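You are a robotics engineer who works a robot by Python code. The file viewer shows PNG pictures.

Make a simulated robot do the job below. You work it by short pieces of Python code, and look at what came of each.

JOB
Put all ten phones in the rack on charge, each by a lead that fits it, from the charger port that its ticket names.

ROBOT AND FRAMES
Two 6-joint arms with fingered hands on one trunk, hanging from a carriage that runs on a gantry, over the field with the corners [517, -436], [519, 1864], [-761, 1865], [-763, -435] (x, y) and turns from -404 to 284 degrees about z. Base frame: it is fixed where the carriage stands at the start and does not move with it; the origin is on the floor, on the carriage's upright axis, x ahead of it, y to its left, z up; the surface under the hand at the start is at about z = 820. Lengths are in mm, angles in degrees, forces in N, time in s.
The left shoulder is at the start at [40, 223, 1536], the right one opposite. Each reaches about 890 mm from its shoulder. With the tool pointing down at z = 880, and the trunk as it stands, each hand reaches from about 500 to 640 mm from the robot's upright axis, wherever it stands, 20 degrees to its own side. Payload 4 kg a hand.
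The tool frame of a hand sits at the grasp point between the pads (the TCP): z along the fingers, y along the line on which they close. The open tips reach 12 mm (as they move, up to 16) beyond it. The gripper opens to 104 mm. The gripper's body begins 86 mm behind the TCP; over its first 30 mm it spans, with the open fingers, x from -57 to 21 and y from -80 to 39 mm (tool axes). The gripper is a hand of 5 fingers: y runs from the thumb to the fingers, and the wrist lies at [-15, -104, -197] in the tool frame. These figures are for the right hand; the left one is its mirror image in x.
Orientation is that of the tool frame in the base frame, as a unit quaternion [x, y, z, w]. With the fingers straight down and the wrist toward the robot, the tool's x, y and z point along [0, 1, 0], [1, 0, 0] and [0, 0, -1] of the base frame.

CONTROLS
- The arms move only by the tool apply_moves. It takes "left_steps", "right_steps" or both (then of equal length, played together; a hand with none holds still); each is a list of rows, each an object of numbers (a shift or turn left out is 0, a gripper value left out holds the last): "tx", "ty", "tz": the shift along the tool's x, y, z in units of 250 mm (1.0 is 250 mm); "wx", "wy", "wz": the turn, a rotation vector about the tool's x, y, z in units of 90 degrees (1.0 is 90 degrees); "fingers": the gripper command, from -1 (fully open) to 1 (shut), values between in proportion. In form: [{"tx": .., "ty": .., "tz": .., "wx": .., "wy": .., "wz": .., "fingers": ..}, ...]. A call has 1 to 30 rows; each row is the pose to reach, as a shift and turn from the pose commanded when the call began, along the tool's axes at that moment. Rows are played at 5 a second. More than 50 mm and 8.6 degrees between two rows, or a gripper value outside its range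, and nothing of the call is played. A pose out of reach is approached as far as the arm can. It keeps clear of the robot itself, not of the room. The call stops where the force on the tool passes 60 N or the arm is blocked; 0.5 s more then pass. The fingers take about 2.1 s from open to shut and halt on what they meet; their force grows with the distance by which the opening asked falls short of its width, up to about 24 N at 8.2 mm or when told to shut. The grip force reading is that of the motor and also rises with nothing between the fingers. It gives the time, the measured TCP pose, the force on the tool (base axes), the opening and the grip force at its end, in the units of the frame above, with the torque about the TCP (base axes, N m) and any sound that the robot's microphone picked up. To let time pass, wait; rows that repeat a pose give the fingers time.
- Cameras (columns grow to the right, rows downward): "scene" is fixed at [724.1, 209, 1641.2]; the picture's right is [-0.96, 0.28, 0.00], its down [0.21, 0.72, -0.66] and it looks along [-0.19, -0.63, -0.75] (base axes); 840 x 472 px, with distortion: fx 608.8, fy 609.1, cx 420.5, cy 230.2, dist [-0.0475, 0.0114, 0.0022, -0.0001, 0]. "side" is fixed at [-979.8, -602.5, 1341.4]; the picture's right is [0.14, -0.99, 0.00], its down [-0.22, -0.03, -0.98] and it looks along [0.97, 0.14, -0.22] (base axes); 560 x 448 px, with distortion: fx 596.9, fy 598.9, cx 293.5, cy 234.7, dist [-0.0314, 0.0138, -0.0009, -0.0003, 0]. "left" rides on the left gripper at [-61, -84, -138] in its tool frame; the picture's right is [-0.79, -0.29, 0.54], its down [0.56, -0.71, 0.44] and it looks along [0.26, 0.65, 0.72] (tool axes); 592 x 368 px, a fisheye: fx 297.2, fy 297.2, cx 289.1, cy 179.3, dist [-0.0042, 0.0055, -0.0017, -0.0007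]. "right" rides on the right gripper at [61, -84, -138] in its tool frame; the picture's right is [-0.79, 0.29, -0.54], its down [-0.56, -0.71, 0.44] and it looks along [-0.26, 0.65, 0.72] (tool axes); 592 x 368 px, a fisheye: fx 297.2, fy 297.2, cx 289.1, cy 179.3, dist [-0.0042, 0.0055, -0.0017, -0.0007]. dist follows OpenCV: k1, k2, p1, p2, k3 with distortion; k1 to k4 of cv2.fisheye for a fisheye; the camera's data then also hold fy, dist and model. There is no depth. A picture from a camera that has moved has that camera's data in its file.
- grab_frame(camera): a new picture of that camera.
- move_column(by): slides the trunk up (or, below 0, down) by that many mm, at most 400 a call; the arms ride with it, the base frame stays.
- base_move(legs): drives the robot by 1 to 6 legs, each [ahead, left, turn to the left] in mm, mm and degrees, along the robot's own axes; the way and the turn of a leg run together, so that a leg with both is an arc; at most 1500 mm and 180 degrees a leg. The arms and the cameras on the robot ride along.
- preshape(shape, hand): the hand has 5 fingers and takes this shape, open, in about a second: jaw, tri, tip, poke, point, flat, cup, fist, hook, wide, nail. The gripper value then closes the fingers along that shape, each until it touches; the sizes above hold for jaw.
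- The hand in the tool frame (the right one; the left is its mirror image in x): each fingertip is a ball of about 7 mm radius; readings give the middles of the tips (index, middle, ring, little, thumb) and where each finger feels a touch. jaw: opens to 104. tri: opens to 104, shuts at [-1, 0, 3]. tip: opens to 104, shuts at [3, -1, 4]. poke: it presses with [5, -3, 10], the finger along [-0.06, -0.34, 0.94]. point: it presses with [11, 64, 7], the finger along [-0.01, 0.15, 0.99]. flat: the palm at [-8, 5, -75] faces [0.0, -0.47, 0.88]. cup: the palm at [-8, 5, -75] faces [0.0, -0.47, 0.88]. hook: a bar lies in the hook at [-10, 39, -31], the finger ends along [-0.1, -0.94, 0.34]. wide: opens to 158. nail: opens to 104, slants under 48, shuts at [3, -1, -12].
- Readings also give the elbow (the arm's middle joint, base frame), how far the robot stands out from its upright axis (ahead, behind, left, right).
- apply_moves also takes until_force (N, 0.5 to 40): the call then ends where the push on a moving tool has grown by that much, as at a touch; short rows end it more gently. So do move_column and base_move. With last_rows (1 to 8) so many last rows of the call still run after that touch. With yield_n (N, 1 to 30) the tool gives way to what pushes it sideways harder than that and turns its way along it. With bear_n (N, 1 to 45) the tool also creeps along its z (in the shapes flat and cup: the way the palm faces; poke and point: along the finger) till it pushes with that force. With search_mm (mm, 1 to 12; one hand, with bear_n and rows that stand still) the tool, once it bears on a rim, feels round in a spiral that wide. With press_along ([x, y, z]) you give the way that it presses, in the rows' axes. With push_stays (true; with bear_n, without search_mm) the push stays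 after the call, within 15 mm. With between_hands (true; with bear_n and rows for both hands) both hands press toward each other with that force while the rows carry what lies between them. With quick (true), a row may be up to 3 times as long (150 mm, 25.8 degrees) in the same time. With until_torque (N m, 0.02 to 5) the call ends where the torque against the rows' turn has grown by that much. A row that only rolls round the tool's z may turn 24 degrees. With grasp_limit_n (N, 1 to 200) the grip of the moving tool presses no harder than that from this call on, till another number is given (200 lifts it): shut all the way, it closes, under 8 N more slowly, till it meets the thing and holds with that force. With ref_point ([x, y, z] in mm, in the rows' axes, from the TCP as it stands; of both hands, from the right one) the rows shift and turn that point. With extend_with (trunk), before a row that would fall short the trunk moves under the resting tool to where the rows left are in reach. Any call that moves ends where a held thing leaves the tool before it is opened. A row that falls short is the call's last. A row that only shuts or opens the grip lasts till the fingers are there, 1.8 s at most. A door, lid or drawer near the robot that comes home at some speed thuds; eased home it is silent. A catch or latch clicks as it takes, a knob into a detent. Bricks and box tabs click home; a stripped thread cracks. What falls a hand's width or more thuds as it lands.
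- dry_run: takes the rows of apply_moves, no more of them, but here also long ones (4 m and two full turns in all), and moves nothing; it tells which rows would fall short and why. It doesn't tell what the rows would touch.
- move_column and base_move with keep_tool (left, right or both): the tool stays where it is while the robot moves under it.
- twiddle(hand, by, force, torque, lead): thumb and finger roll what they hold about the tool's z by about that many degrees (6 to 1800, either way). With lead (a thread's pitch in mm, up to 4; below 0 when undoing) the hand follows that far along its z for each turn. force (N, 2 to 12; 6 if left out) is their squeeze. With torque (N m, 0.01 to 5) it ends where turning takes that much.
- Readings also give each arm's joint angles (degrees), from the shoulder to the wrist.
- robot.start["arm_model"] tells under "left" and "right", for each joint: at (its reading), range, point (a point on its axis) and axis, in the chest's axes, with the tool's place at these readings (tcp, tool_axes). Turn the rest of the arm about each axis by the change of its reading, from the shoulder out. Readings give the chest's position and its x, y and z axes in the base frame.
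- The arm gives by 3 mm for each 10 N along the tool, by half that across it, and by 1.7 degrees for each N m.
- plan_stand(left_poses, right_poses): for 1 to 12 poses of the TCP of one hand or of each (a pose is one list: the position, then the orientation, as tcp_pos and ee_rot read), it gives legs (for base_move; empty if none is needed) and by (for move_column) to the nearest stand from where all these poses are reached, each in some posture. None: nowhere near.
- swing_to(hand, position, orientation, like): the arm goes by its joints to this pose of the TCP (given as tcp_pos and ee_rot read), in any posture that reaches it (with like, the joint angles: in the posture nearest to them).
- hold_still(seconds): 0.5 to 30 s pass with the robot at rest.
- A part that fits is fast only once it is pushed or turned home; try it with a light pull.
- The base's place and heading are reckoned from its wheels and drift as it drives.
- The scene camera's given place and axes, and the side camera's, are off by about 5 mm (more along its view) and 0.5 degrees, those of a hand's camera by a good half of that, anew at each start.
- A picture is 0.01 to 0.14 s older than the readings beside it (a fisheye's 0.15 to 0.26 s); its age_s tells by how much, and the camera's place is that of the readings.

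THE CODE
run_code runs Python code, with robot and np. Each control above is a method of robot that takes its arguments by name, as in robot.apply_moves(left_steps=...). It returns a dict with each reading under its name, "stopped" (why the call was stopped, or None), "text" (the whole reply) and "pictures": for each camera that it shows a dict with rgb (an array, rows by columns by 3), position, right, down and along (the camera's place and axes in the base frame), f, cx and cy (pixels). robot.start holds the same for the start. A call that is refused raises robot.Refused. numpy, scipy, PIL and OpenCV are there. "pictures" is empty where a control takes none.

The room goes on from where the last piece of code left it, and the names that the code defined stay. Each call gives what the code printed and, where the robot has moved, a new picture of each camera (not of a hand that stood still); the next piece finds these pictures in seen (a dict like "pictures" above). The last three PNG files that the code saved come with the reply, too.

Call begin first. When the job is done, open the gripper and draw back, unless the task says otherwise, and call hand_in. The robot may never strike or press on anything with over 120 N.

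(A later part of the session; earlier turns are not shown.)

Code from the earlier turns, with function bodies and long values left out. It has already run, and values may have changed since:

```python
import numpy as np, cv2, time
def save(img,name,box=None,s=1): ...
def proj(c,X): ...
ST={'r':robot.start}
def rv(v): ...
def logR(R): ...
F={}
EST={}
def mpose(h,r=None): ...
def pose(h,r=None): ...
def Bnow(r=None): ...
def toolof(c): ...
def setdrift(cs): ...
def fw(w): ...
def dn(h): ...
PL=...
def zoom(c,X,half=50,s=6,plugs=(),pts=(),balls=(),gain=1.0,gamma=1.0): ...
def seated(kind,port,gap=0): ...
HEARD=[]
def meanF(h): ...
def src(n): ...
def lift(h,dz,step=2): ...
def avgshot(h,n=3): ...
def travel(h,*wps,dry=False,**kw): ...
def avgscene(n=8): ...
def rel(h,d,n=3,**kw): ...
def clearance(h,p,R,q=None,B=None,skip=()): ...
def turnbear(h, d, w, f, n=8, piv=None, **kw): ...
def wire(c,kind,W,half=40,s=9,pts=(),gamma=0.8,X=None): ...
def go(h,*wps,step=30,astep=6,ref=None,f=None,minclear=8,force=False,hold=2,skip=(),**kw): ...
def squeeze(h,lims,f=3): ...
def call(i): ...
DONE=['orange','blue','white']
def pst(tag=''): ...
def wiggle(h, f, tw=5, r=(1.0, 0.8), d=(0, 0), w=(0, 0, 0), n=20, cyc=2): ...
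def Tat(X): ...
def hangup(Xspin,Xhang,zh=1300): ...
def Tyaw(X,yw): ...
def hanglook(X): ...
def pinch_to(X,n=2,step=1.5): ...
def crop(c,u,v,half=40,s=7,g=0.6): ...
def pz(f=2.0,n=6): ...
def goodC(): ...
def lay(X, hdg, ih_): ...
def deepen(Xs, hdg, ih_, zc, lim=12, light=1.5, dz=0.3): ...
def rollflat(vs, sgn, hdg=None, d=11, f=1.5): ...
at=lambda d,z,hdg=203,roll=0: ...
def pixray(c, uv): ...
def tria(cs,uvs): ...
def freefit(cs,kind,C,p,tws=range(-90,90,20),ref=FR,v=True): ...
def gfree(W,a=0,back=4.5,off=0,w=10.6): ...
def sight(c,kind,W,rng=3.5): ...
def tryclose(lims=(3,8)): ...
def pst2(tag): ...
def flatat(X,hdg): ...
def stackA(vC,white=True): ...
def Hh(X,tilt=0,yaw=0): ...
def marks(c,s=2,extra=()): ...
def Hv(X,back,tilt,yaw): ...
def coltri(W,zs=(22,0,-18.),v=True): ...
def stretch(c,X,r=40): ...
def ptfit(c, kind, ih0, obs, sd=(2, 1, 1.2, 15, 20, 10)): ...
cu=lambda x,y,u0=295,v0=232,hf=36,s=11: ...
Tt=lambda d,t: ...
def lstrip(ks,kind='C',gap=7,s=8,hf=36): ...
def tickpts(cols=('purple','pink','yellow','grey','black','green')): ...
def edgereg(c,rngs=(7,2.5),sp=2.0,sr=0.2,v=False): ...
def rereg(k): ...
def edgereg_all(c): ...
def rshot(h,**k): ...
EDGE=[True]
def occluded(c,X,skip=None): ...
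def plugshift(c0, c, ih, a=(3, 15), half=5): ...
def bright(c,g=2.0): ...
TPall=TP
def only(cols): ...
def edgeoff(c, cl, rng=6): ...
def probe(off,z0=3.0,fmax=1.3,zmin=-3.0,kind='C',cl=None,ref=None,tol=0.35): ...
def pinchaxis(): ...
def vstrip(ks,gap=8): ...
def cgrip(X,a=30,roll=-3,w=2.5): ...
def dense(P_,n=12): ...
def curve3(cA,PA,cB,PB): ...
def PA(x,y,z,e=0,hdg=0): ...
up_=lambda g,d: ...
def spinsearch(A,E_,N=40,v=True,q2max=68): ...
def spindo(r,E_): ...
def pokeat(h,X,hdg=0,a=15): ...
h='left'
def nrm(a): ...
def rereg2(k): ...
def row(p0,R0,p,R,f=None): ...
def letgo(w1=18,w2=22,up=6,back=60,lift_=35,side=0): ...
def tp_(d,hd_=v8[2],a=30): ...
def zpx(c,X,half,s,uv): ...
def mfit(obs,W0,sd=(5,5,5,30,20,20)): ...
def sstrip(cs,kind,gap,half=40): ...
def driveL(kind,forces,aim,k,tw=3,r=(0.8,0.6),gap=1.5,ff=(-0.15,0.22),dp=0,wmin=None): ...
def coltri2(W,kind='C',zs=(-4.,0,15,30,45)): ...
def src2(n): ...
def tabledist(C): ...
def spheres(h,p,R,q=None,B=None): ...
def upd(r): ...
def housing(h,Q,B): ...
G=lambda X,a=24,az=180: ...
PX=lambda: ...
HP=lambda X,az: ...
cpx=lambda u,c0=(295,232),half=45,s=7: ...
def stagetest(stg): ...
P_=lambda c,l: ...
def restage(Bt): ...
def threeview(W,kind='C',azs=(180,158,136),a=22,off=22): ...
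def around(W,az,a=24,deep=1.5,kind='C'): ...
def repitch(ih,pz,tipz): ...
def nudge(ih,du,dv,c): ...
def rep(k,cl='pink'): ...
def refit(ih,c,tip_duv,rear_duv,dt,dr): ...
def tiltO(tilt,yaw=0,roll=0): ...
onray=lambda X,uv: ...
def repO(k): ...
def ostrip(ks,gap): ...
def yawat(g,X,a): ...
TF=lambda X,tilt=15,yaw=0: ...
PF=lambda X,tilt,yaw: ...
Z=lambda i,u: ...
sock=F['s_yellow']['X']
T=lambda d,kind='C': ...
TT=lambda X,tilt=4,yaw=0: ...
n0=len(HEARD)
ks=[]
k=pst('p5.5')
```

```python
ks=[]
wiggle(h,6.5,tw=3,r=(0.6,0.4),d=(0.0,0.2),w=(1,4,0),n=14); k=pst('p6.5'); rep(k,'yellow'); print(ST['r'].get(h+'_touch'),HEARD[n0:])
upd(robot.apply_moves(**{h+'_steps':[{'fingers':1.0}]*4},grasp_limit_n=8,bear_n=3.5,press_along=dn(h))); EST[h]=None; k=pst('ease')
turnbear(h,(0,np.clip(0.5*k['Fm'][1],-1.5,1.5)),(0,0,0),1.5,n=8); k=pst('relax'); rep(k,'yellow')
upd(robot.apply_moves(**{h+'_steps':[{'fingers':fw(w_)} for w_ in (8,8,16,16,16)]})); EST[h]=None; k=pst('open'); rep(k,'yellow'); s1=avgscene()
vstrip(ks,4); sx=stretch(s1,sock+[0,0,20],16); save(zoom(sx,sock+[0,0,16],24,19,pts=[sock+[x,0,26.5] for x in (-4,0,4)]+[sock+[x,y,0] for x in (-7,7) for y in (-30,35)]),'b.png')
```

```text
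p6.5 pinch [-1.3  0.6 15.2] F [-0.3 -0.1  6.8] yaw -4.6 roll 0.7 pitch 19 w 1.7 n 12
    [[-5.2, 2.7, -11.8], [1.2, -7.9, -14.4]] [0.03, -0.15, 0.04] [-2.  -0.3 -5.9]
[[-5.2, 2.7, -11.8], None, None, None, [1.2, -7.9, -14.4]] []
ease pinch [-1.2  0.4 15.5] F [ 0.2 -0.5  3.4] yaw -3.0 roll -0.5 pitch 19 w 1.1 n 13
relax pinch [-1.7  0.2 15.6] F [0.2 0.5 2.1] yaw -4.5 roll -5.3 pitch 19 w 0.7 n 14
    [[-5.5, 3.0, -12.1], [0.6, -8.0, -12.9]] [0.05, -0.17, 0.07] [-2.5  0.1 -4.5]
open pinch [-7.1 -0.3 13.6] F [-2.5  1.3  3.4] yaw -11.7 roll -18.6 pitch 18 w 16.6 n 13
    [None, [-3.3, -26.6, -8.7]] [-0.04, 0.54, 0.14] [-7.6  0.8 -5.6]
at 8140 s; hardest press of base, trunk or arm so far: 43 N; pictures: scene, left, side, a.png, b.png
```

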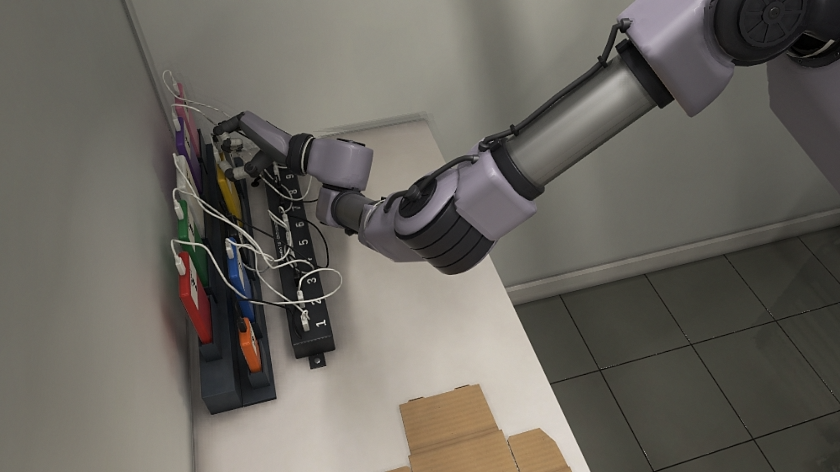

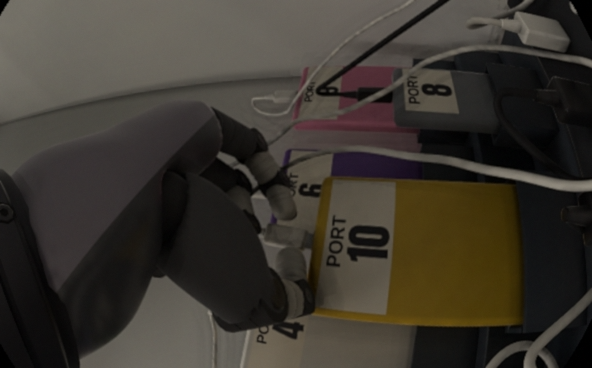

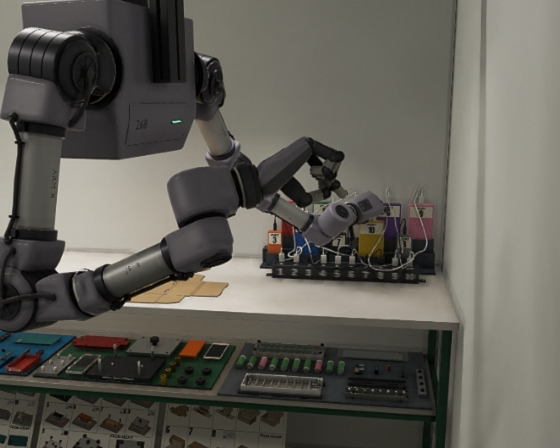

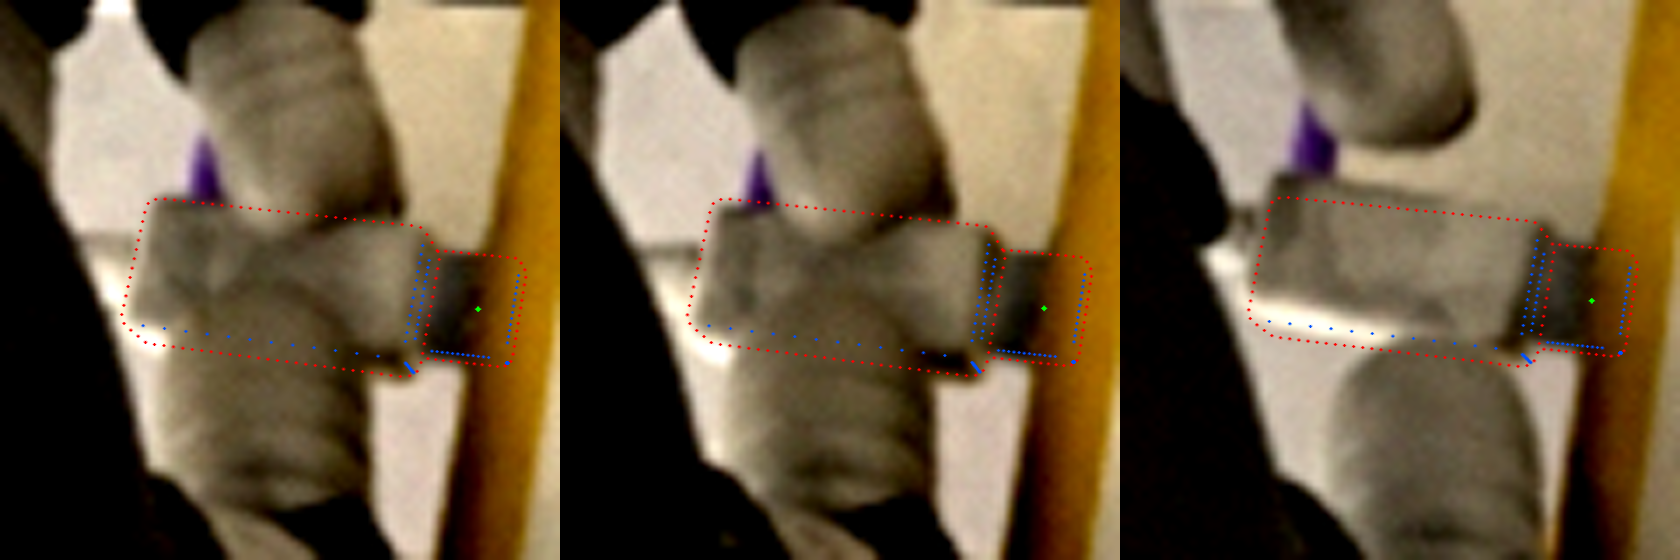

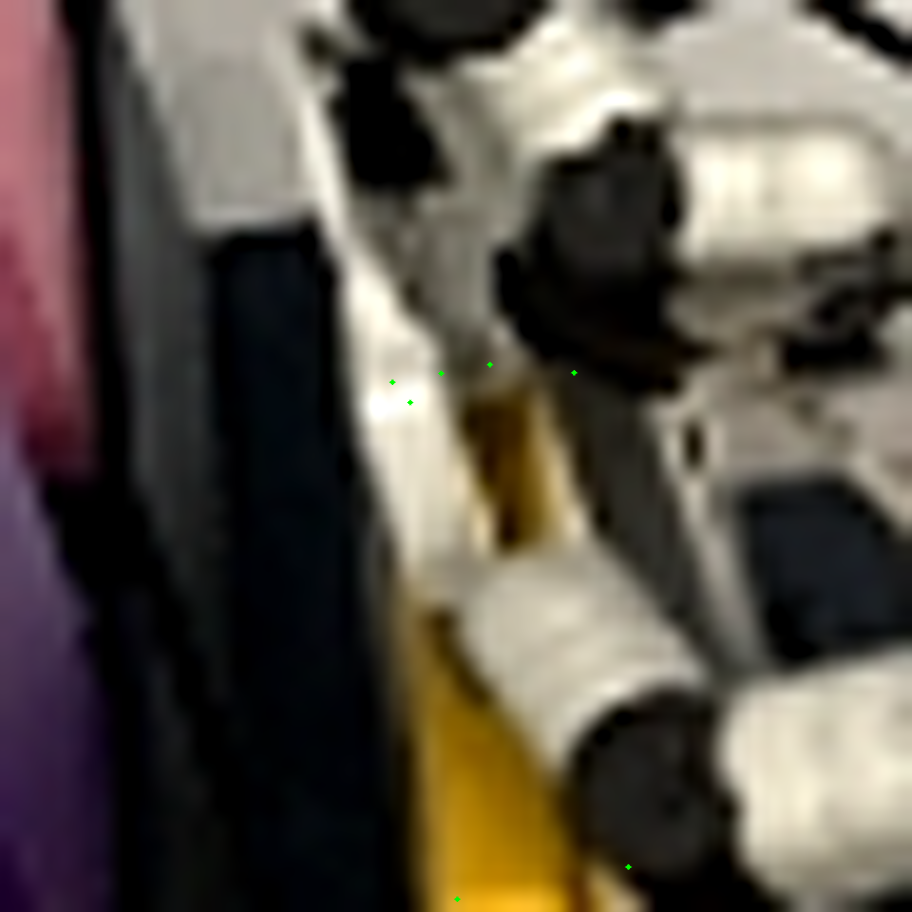

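```python
ks=[]; lift(h,5,2); k=pst('lifted'); rep(k,'yellow'); X=sock+[-2.0,0.4,22.0]; g=cgrip(X,31,-3); Q=rv([0,0,2]); g=(X+Q@(g[0]-X),Q@g[1]); print(clearance(h,*g),np.round(logR(g[1]@pose(h)[1].T),1),np.round(toolof(k)[0]-mpose(h)[0],1))
go(h,(g[0]+[-2,0,1],g[1]),step=3,astep=3,minclear=-14,force=True); k=pst('open'); rep(k,'yellow'); print(np.round(toolof(k)[0]-mpose(h)[0],1))
s1=avgscene(); sx=stretch(s1,sock+[0,0,20],16)
save(np.hstack([wire(stretch(k,sock+[0,0,14],30),'C',seated('C',sock,4)[1:],45,10,[sock],gamma=0.9),zoom(sx,sock+[0,0,16],25,18,pts=[sock+[x,0,26.5] for x in (-4,0,4)]+[sock+[x,y,0] for x in (-7,7) for y in (-30,35)],balls=k['tips'])]),'a.png')
```

```text
lifted pinch [-1.9 -0.7 19. ] F [-0.1 -0.2  0.3] yaw -10.5 roll -18.2 pitch 19 w 16.0 n 17
    None [0.04, -0.13, 0.06] [-2.9  0.6 -0.3]
(11.4, 'yellow', 10) [ 7.2 11.7 -2.2] [ 0.1 -1.  -1.5]
open pinch [-3.3  1.4 22.1] F [-0.3 -0.2 -0.1] yaw -10.9 roll -8.7 pitch 31 w 16.0 n 16
    None [0.07, -0.1, 0.06] [-8.1  5.2  3.8]
[-0.2 -0.4 -0.3]
at 8146 s; hardest press of base, trunk or arm so far: 43 N; pictures: scene, left, side, a.png
```

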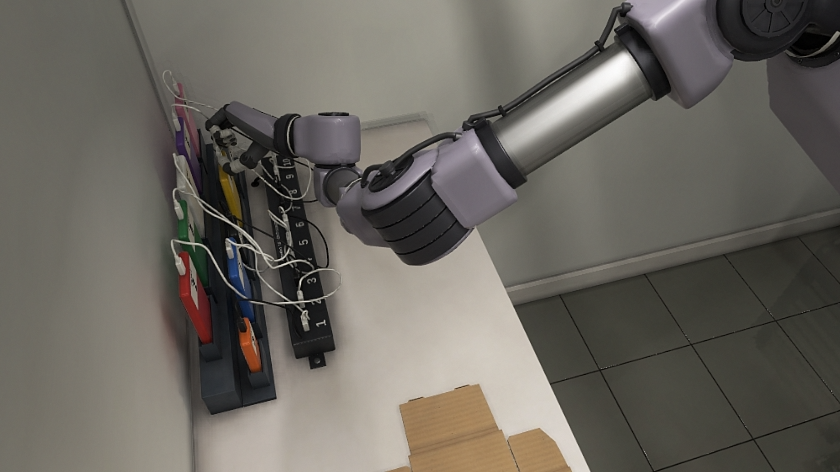

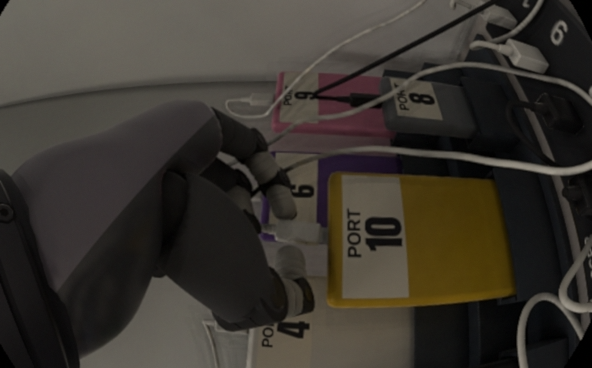

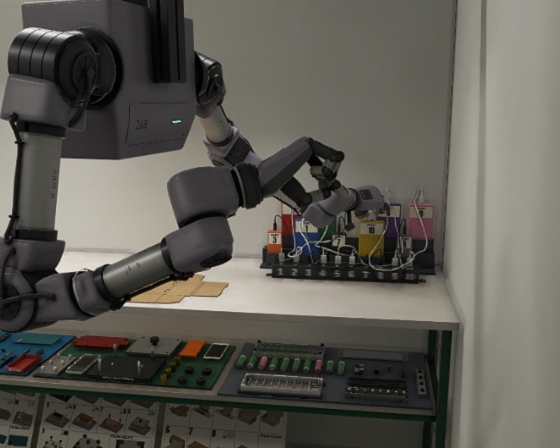

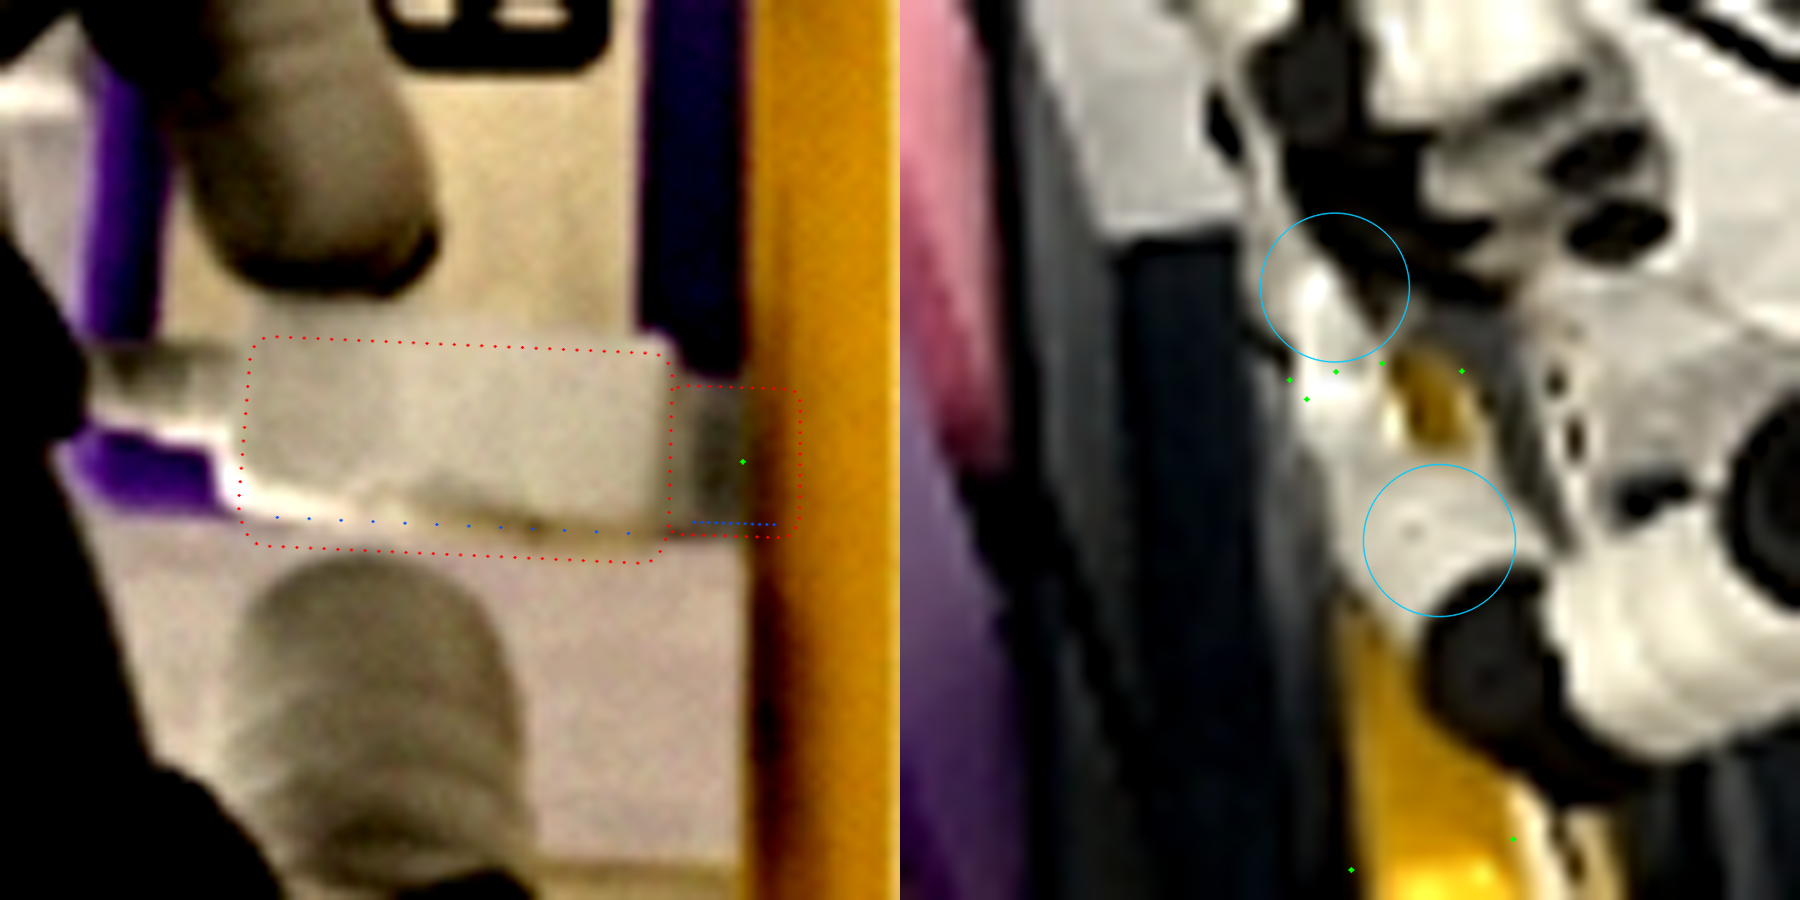

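```python
ks=[]; tgt=np.array([-1.5,0.2,21.8])
for i in range(3):
    c=rshot(h); e=np.mean(c['tips'],0)-sock-tgt; print(np.round(e,1))
    if np.abs(e).max()<0.6: break
    rel(h,-e*0.85,n=1)
for l_ in (5,10): upd(robot.apply_moves(**{h+'_steps':[{'fingers':1.0}]*5},grasp_limit_n=l_)); EST[h]=None
k=pst('shut'); rep(k,'yellow'); tt=ST['r'].get(h+'_touch')
if tt and tt[0] is not None and tt[4] is not None and -15.5<tt[0][2]<-9.5 and -15.5<tt[4][2]<-9.5:
    squeeze(h,(14,),3); k=pst('sq'); rep(k,'yellow')
    for f_ in (7,10):
        wiggle(h,f_,tw=3,r=(0.9,0.5),d=(np.clip(0.8*(-1.5-k['m'][0])-0.2*(f_-k['Fm'][2]),-2,1.0),np.clip(0.6*(0.8-k['m'][1])+0.1*(f_-k['Fm'][2]),-1,1.2)),w=(np.clip(1.0*(k['Fm'][1]+0.4),-2,2),0,0),n=14); k=pst(str(f_)); rep(k,'yellow')
        if len(HEARD)>n0 or k['Fm'][2]<f_-4 or k['rl']>12: break
print(HEARD[n0:]); vstrip(ks[-3:],2)
```

```text
[-1.8  1.2  0.3]
[-0.1 -0.8  0.3]
[-0.  -0.9  0.3]
shut pinch [-2.   1.9 22.2] F [ 0.3  0.  -0.4] yaw -5.0 roll -5.4 pitch 31 w 7.2 n 16
    [[-5.4, 4.0, -11.7], [-3.5, -7.7, -11.0]] [0.05, -0.22, 0.09] [-6.6  4.5  3.5]
sq pinch [-1.5  1.5 21.3] F [-0.2  0.   3.2] yaw -3.9 roll -4.6 pitch 31 w 6.5 n 17
    [[-5.3, 4.8, -11.3], [-2.3, -7.7, -10.6]] [-0.0, -0.12, 0.12] [-6.3  3.7  2.5]
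7 pinch [-2.  -0.5 20.4] F [ 0.3 -0.9  6.7] yaw -4.1 roll 2.0 pitch 31 w 5.9 n 15
    [[-4.9, 3.7, -12.1], [0.3, -7.2, -13.1]] [0.02, -0.16, 0.07] [-6.7  2.5  0.3]
>> heard: snap t 8168.2
10 pinch [-2.4 -0.  16.7] F [-0.2 -1.6  7.6] yaw -3.4 roll 5.0 pitch 31 w 5.8 n 15
    [[-5.2, 4.6, -12.3], [-0.2, -6.3, -13.4]] [0.1, -0.11, 0.02] [-7.3  2.7 -4. ]
[(8168.2, 'heard: snap')]
at 8169 s; hardest press of base, trunk or arm so far: 43 N; pictures: scene, left, side, a.png
```

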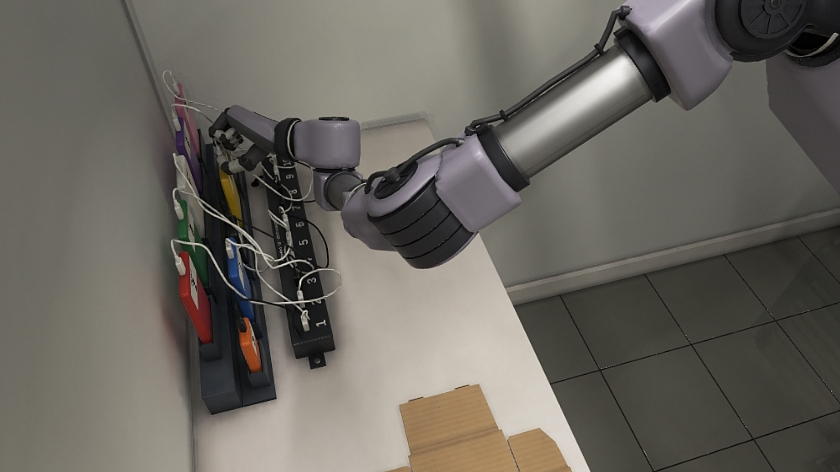

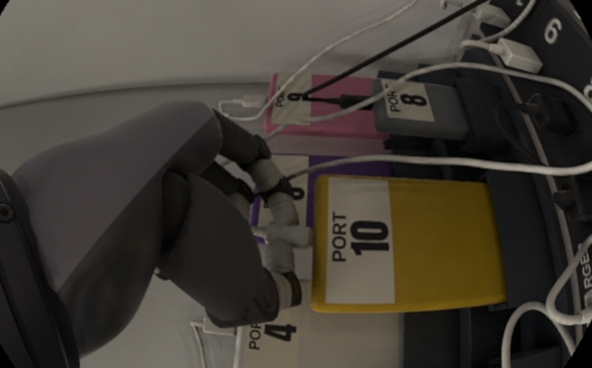

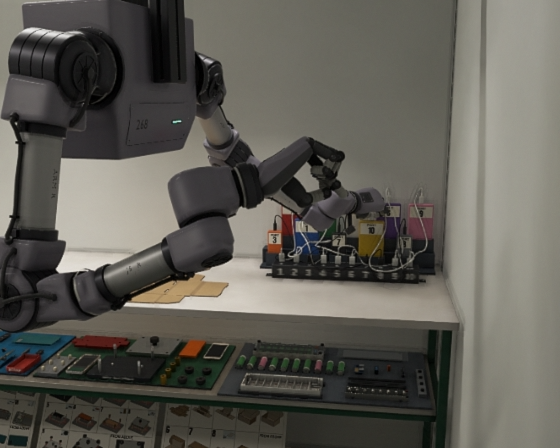

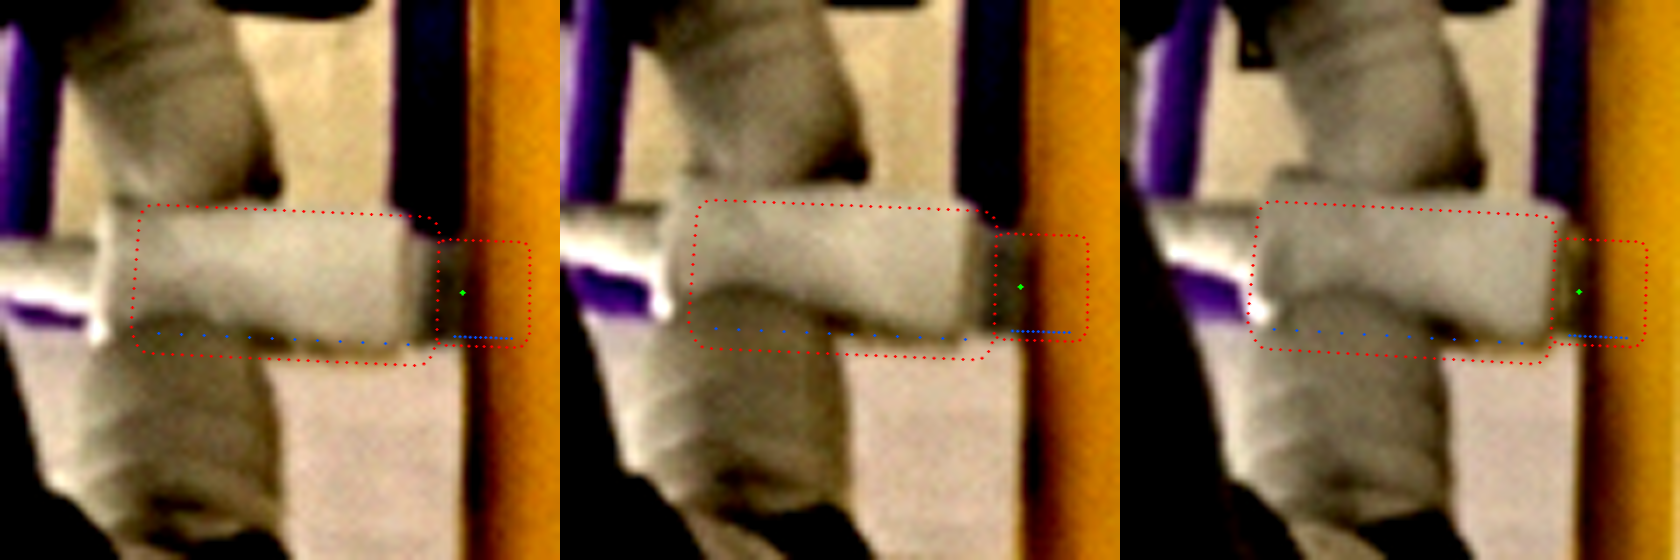

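```python
ks=[]; wiggle(h,10.5,tw=1.5,r=(0.4,0.3),d=(0.2,-0.3),w=(-1,0,0),n=10); k=pst('again'); rep(k,'yellow')
letgo(w1=16,w2=19,up=4,back=60,lift_=30,side=6); DONE.append('yellow'); c2=avgshot(h,6); print(meanF(h),HEARD[n0:]); s1=avgscene()
save(np.hstack([wire(stretch(k,sock+[0,0,12],30),'C',seated('C',sock,1.0)[1:],40,8,[sock],1.0),wire(stretch(c2,sock+[0,0,12],30),'C',seated('C',sock,1.0)[1:],32,10,[sock],1.0)]),'a.png'); save(s1['rgb'],'b.png',(140,50,420,230),5)
```

```text
again pinch [-2.6  0.4 14.8] F [ 0.1 -0.5 10.7] yaw -5.8 roll 3.6 pitch 31 w 5.9 n 14
    [[-5.3, 3.7, -11.7], [1.1, -5.8, -14.7]] [0.02, -0.0, 0.13] [-6.9  2.6 -6. ]
l w 17.3 g 0.1 F [-0.1, -0.03, 0.51] I [-7.4, 14.8, -12.1] T [-1.1, -15.3, -13.0] touch None [] 
l w 18.3 g 0.1 F [0.27, -0.26, -0.11] I [-7.4, 14.8, -12.1] T [0.1, -16.8, -13.4] touch None [] 
[-0.16 -0.07  0.04] [(8168.2, 'heard: snap')]
at 8183 s; hardest press of base, trunk or arm so far: 43 N; pictures: scene, left, side, a.png, b.png
```

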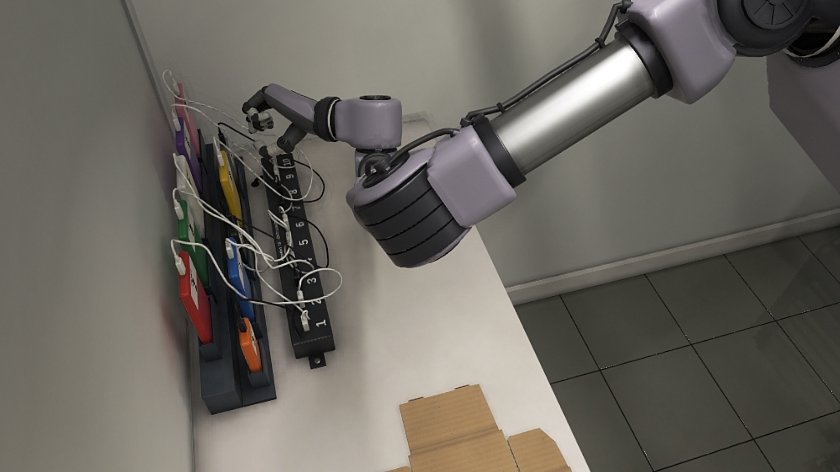

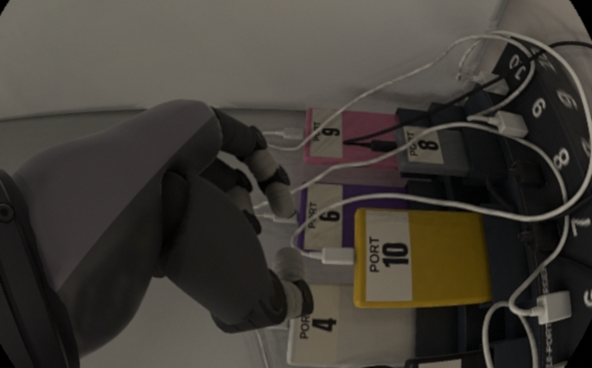

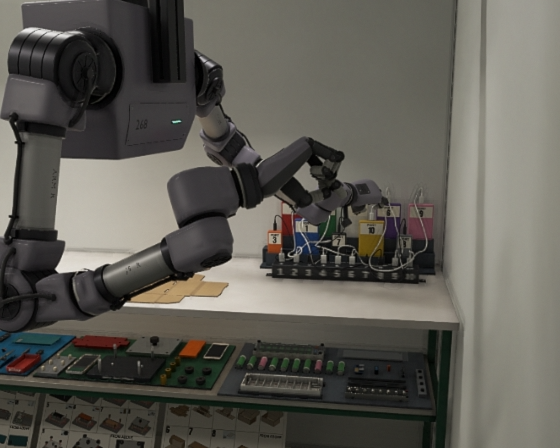

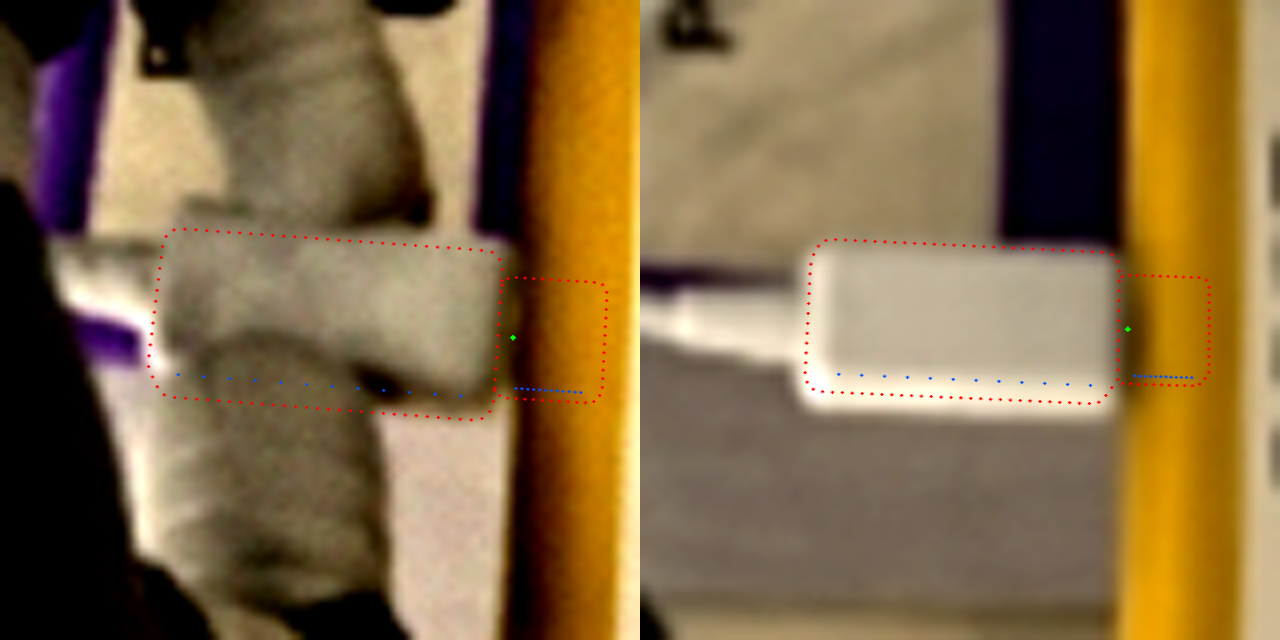

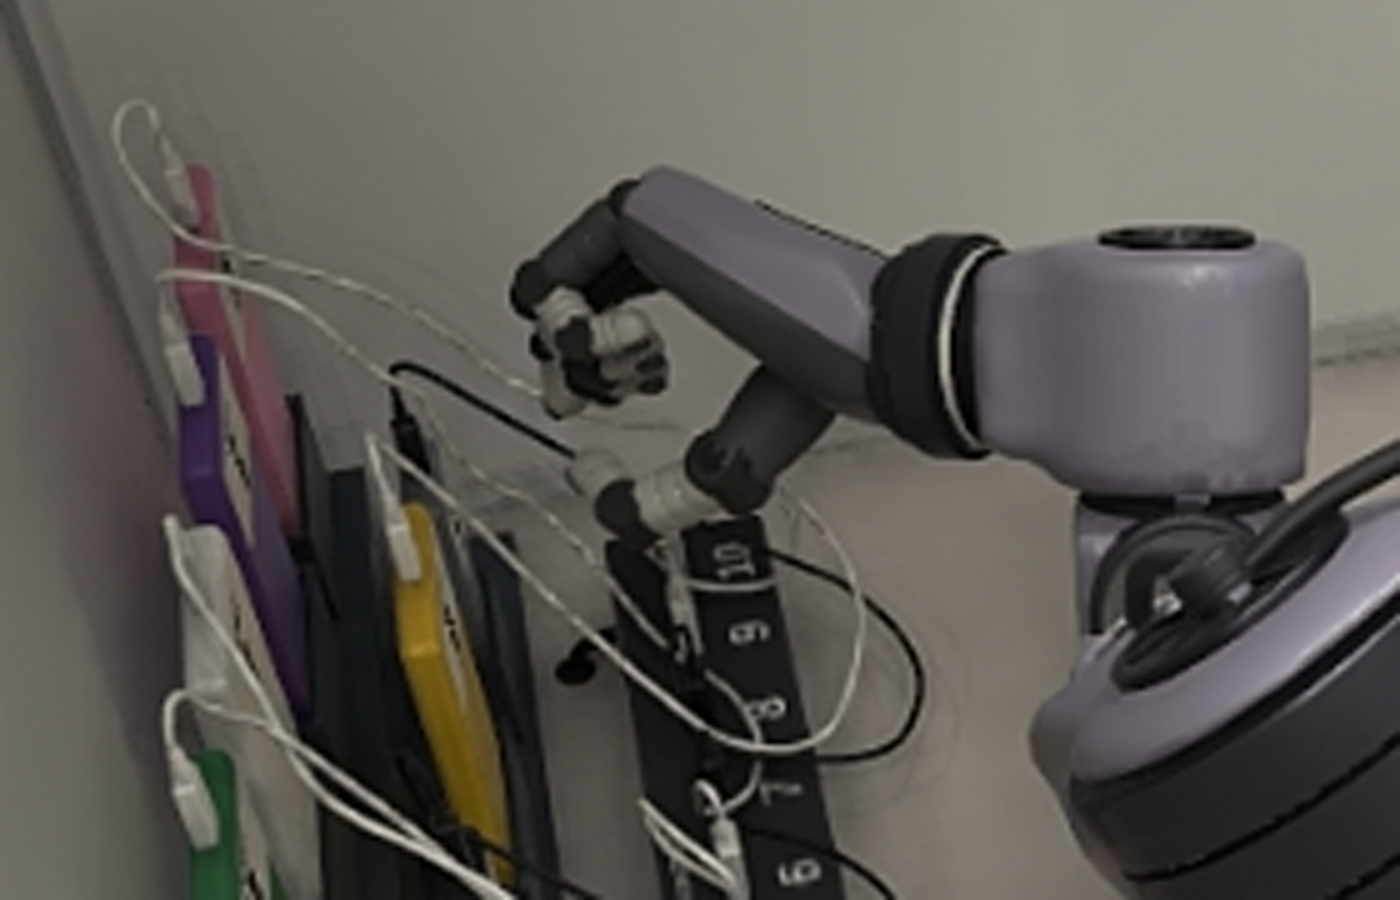

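```python
p_,R_=pose(h); travel(h,(p_+[-80,15,25],R_),(p_+[-175,20,25],R_),minclear=-3,step=12); TP=TPall; EDGE[0]=False; EST[h]=None
print([k for k in F.keys()]); print(src('seated')); print(PL)
c3=avgshot(h,4); s1=avgscene(); print(c3['n'], meanF(h), HEARD[n0:])
save(s1['rgb'],'b.png',(140,50,420,420),4); save(c3['rgb'],'a.png',(300,40,592,368),4)
```

```text
stand None poses 4 score 33 [-20  30 111 -51 -76  37]
['d1', 'p1', 'd2', 'p2', 'd3', 'p3', 'd4', 'p4', 'd5', 'p5', 'd6', 'p6', 'd7', 'p7', 'd8', 'p8', 'd9', 'p9', 'd10', 'p10', 's_orange', 't_orange', 's_blue', 't_blue', 's_black', 't_black', 's_yellow', 't_yellow', 's_grey', 't_grey', 's_red', 't_red', 's_green', 't_green', 's_white', 't_white', 's_purple', 't_purple', 's_pink', 't_pink', 'f1', 'f2', 'f3', 'f4', 'f5', 'f6', 'f7', 'f8', 'f9', 'f10', '0_orange', '1_orange', '2_orange', '3_orange', 'u_orange', 'v_orange', 'w_orange', '0_blue', '1_blue', '2_blue', '3_blue', 'u_blue', 'v_blue', 'w_blue', '0_black', '1_black', '2_black', '3_black', 'u_black', 'v_black', 'w_black', '0_yellow', '1_yellow', '2_yellow', '3_yellow', 'u_yellow', 'v_yellow', 'w_yellow', '0_grey', '1_grey', '2_grey', '3_grey', 'u_grey', 'v_grey', 'w_grey', '0_red', '1_red', '2_red', '3_red', 'u_red', 'v_red', 'w_red', '0_green', '1_green', '2_green', '3_green', 'u_green', 'v_green', 'w_green', 'u_white', 'v_white', 'w_white', '0_purple', '1_purple', '2_purple', '3_purple', 'u_purple', 'v_purple', 'w_purple', '0_pink', '1_pink', '2_pink', '3_pink', 'u_pink', 'v_pink', 'w_pink']
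#47 def seated(kind,port,gap=0): return (kind,port+[0,0,PL[kind]['L']/2+gap],-UP,FR)

{'A': {'L': 23.0, 'W': 15.4, 'T': 7.2, 'l': 9.2, 'w': 11.6, 't': 4.5}, 'C': {'L': 22.5, 'W': 10.6, 'T': 5.8, 'l': 7.0, 'w': 8.0, 't': 2.6}, 'O': {'L': 23.0, 'W': 8.4, 'T': 7.4, 'l': 14.0, 'w': 3.0, 't': 3.3}, 'Cs': {'L': 22.5, 'W': 5.8, 'T': 10.6, 'l': 7.0, 'w': 2.6, 't': 8.0}, 'c': {'L': 23.0, 'W': 11.6, 'T': 6.3, 'l': 7.0, 'w': 8.0, 't': 2.6}}
28 [0.01 0.01 0.1 ] [(8168.2, 'heard: snap')]
at 8187 s; hardest press of base, trunk or arm so far: 43 N; pictures: scene, left, side, b.png, a.png
```

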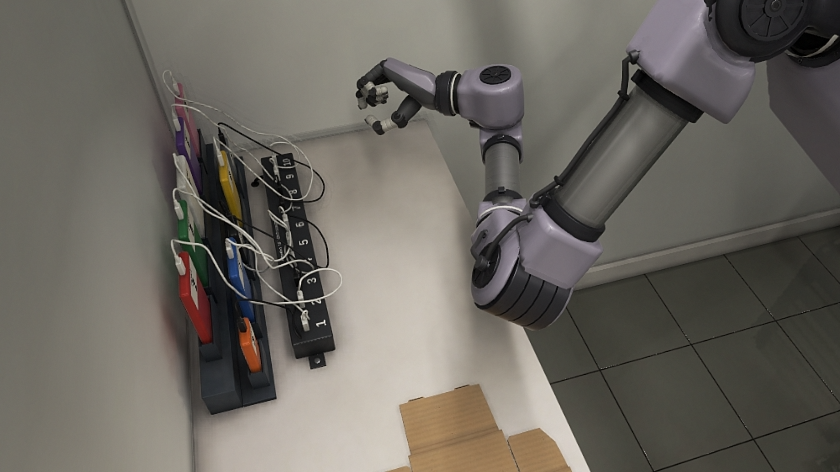

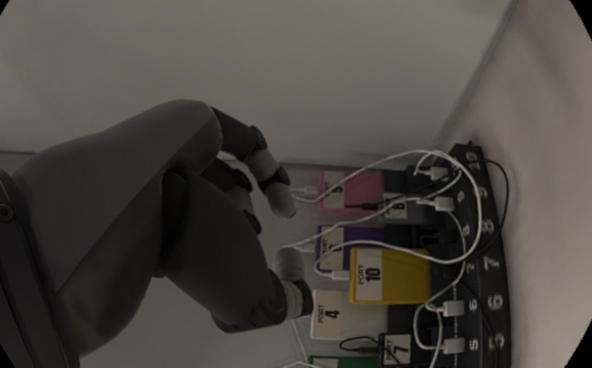

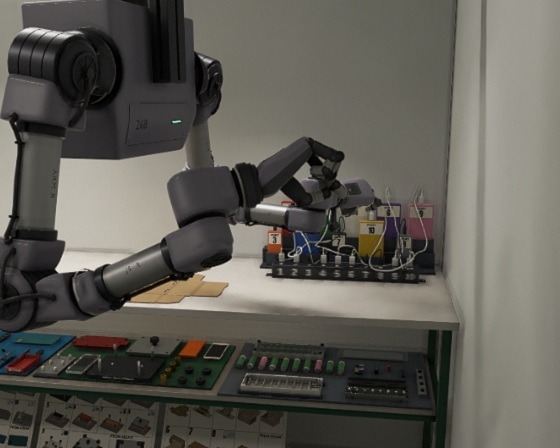

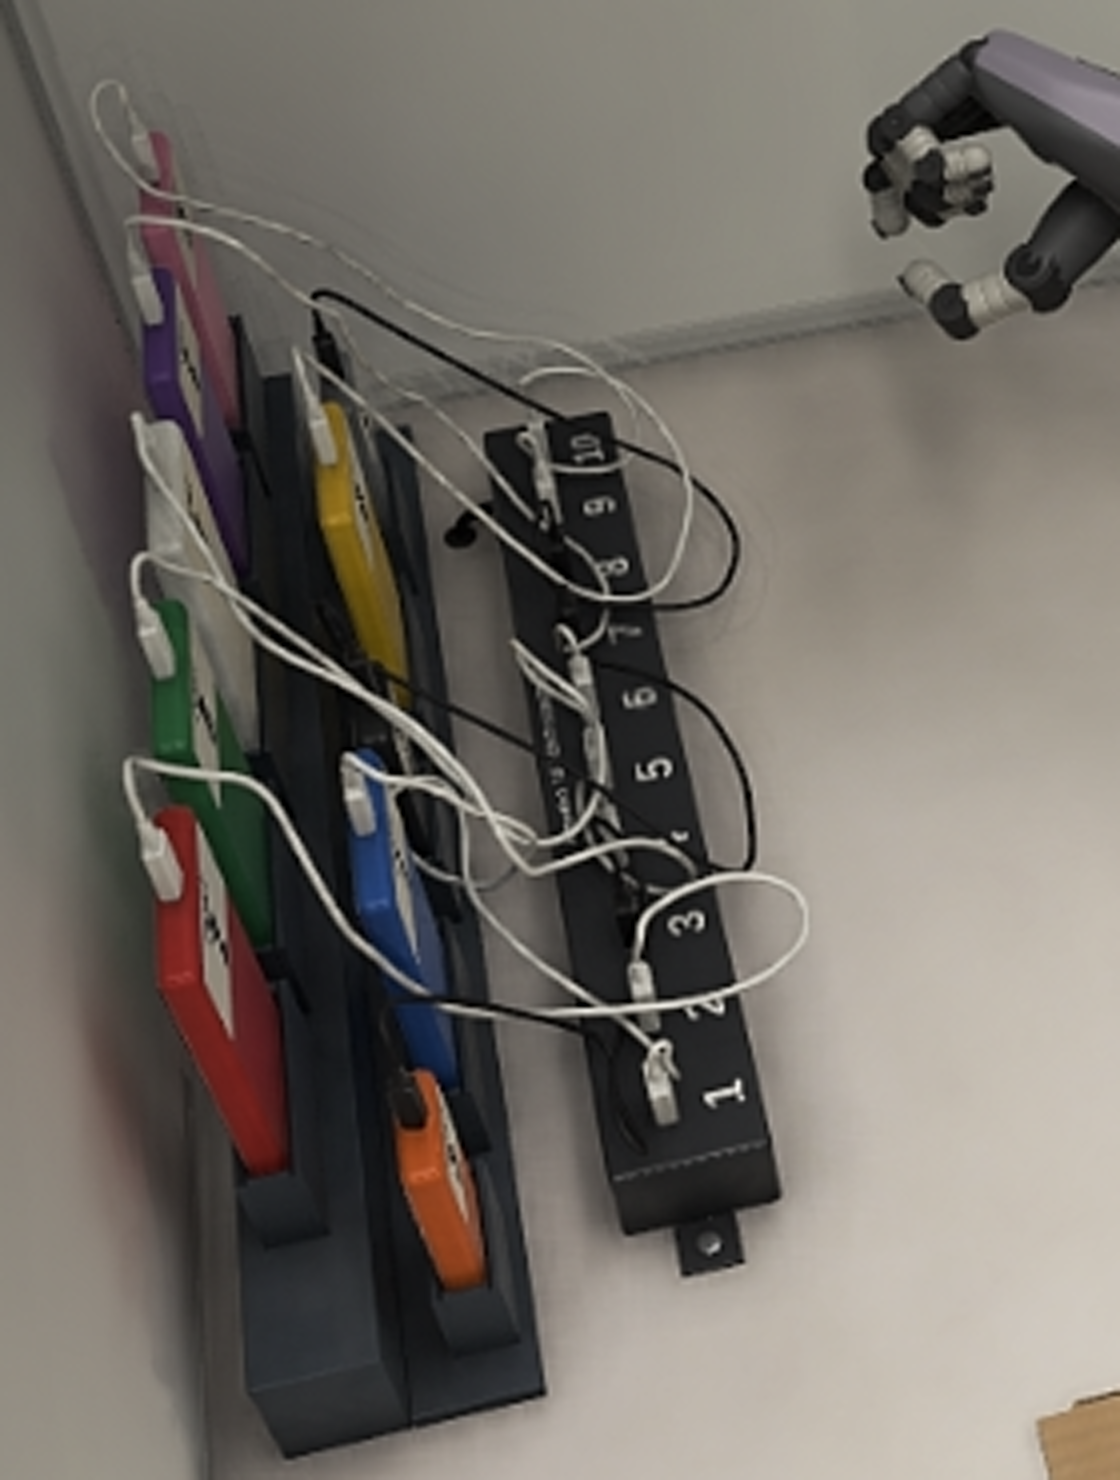

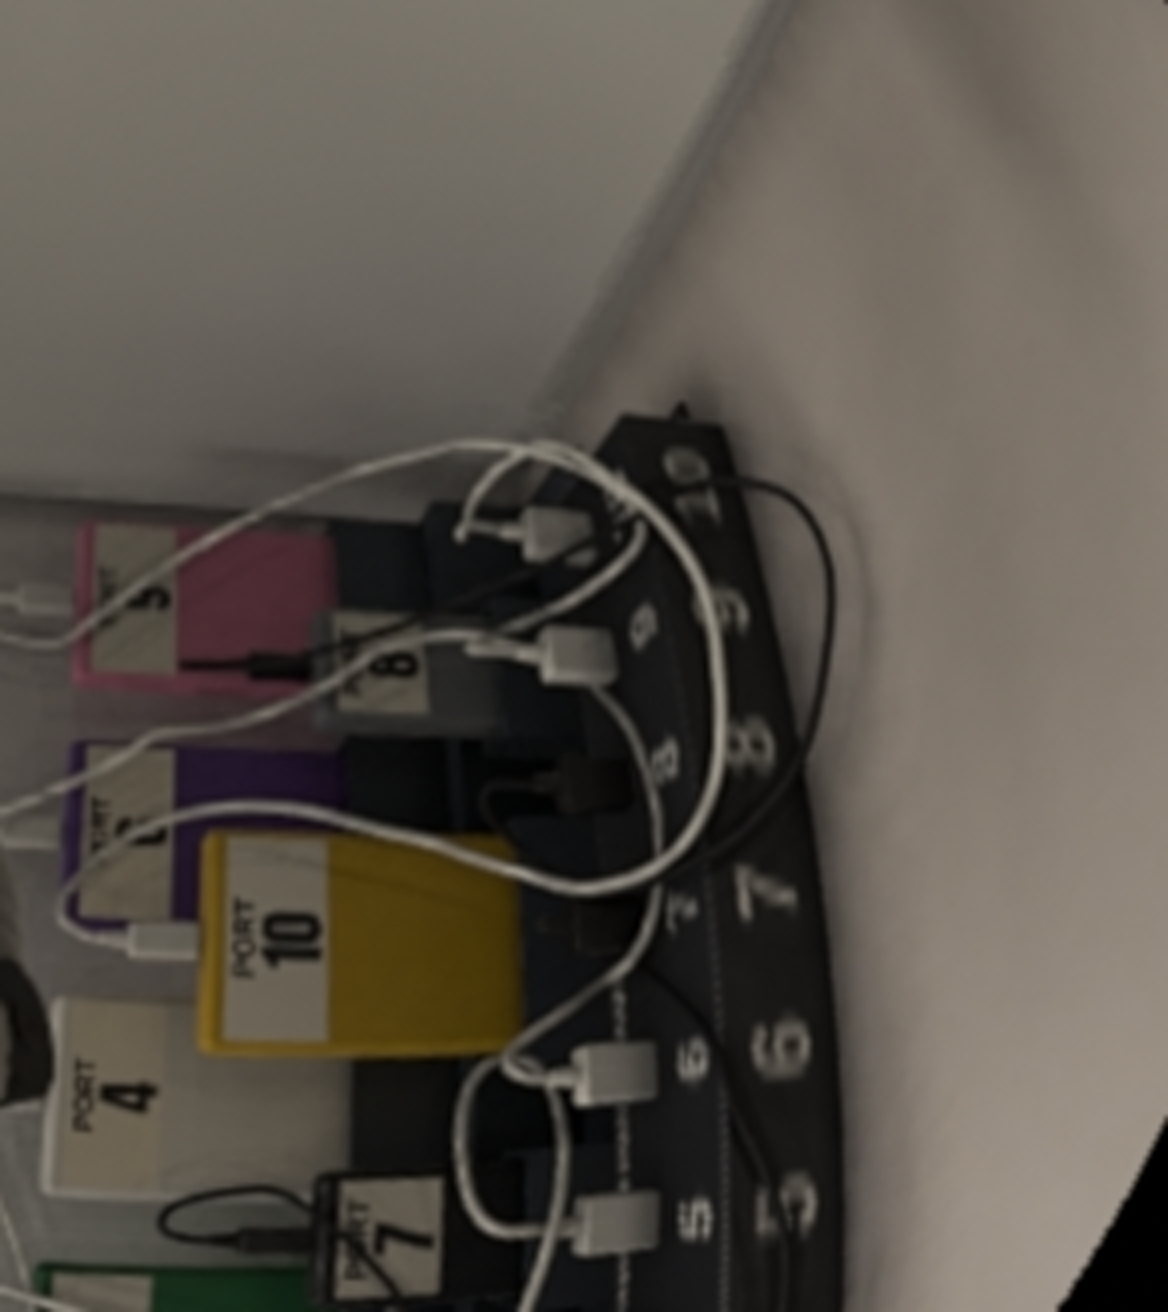

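```python
IV=[]
for y in (-655,-520,-385):
    g=cgrip(np.array([610,y,1010.]),22,-3); travel(h,g,step=15,minclear=12); EST[h]=None; upd(robot.hold_still(seconds=0.6))
    c=rshot(h,wide=True)
    if c['n']>=6: setdrift([c])
    c=avgshot(h,8); IV.append(c); print(y,c['n'],Bnow(),np.round(c['position']),meanF(h))
def best(X):
    sc=[]
    for c in IV:
        u=proj(c,X); ok=325<u[0]<560 and 30<u[1]<340; sc.append(np.linalg.norm(X-c['position'])+(0 if ok else 1000))
    return IV[int(np.argmin(sc))]
rot=lambda im:np.ascontiguousarray(np.rot90(im,-1))
ims=[]
for i in range(1,11):
    P=np.array(F['p%d'%i]['X'],float); c=best(P); ims.append(rot(wire(stretch(c,P+[0,0,12],20),'A',seated('A',P,0.8)[1:],23,8,[P],0.8)))
save(np.vstack([np.hstack(ims[:5]),np.hstack(ims[5:])]),'a.png'); print(HEARD[n0:])
```

```text
stand None poses 2 score 43 [ -3  25  82 -65 -61  41]
drift yaw -0.07 at work [-0.28  0.12  0.  ]
-655 18 [ 100.46 -121.73 1388.8   -99.99] [ 469. -605.  976.] [ 0.34 -0.13 -0.22]
  stand None poses 3 score 38 [-28  31 103 -63 -72  49]
drift yaw -0.16 at work [ 0.22 -1.48  0.  ]
-520 34 [ 101.57 -122.31 1388.8  -100.08] [ 465. -467.  979.] [-0.27  0.   -0.03]
  stand [ 150.  -70. 1440. -100.] poses 3 score 29 [-37  18 102 -79 -70  58]
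drift yaw -0.22 at work [-0.96  0.34  0.  ]
-385 37 [ 149.4   -67.5  1437.6  -100.14] [ 466. -330.  978.] [ 0.18 -0.21  0.01]
[(8168.2, 'heard: snap')]
at 8205 s; hardest press of base, trunk or arm so far: 43 N; pictures: scene, right, left, side, a.png
```

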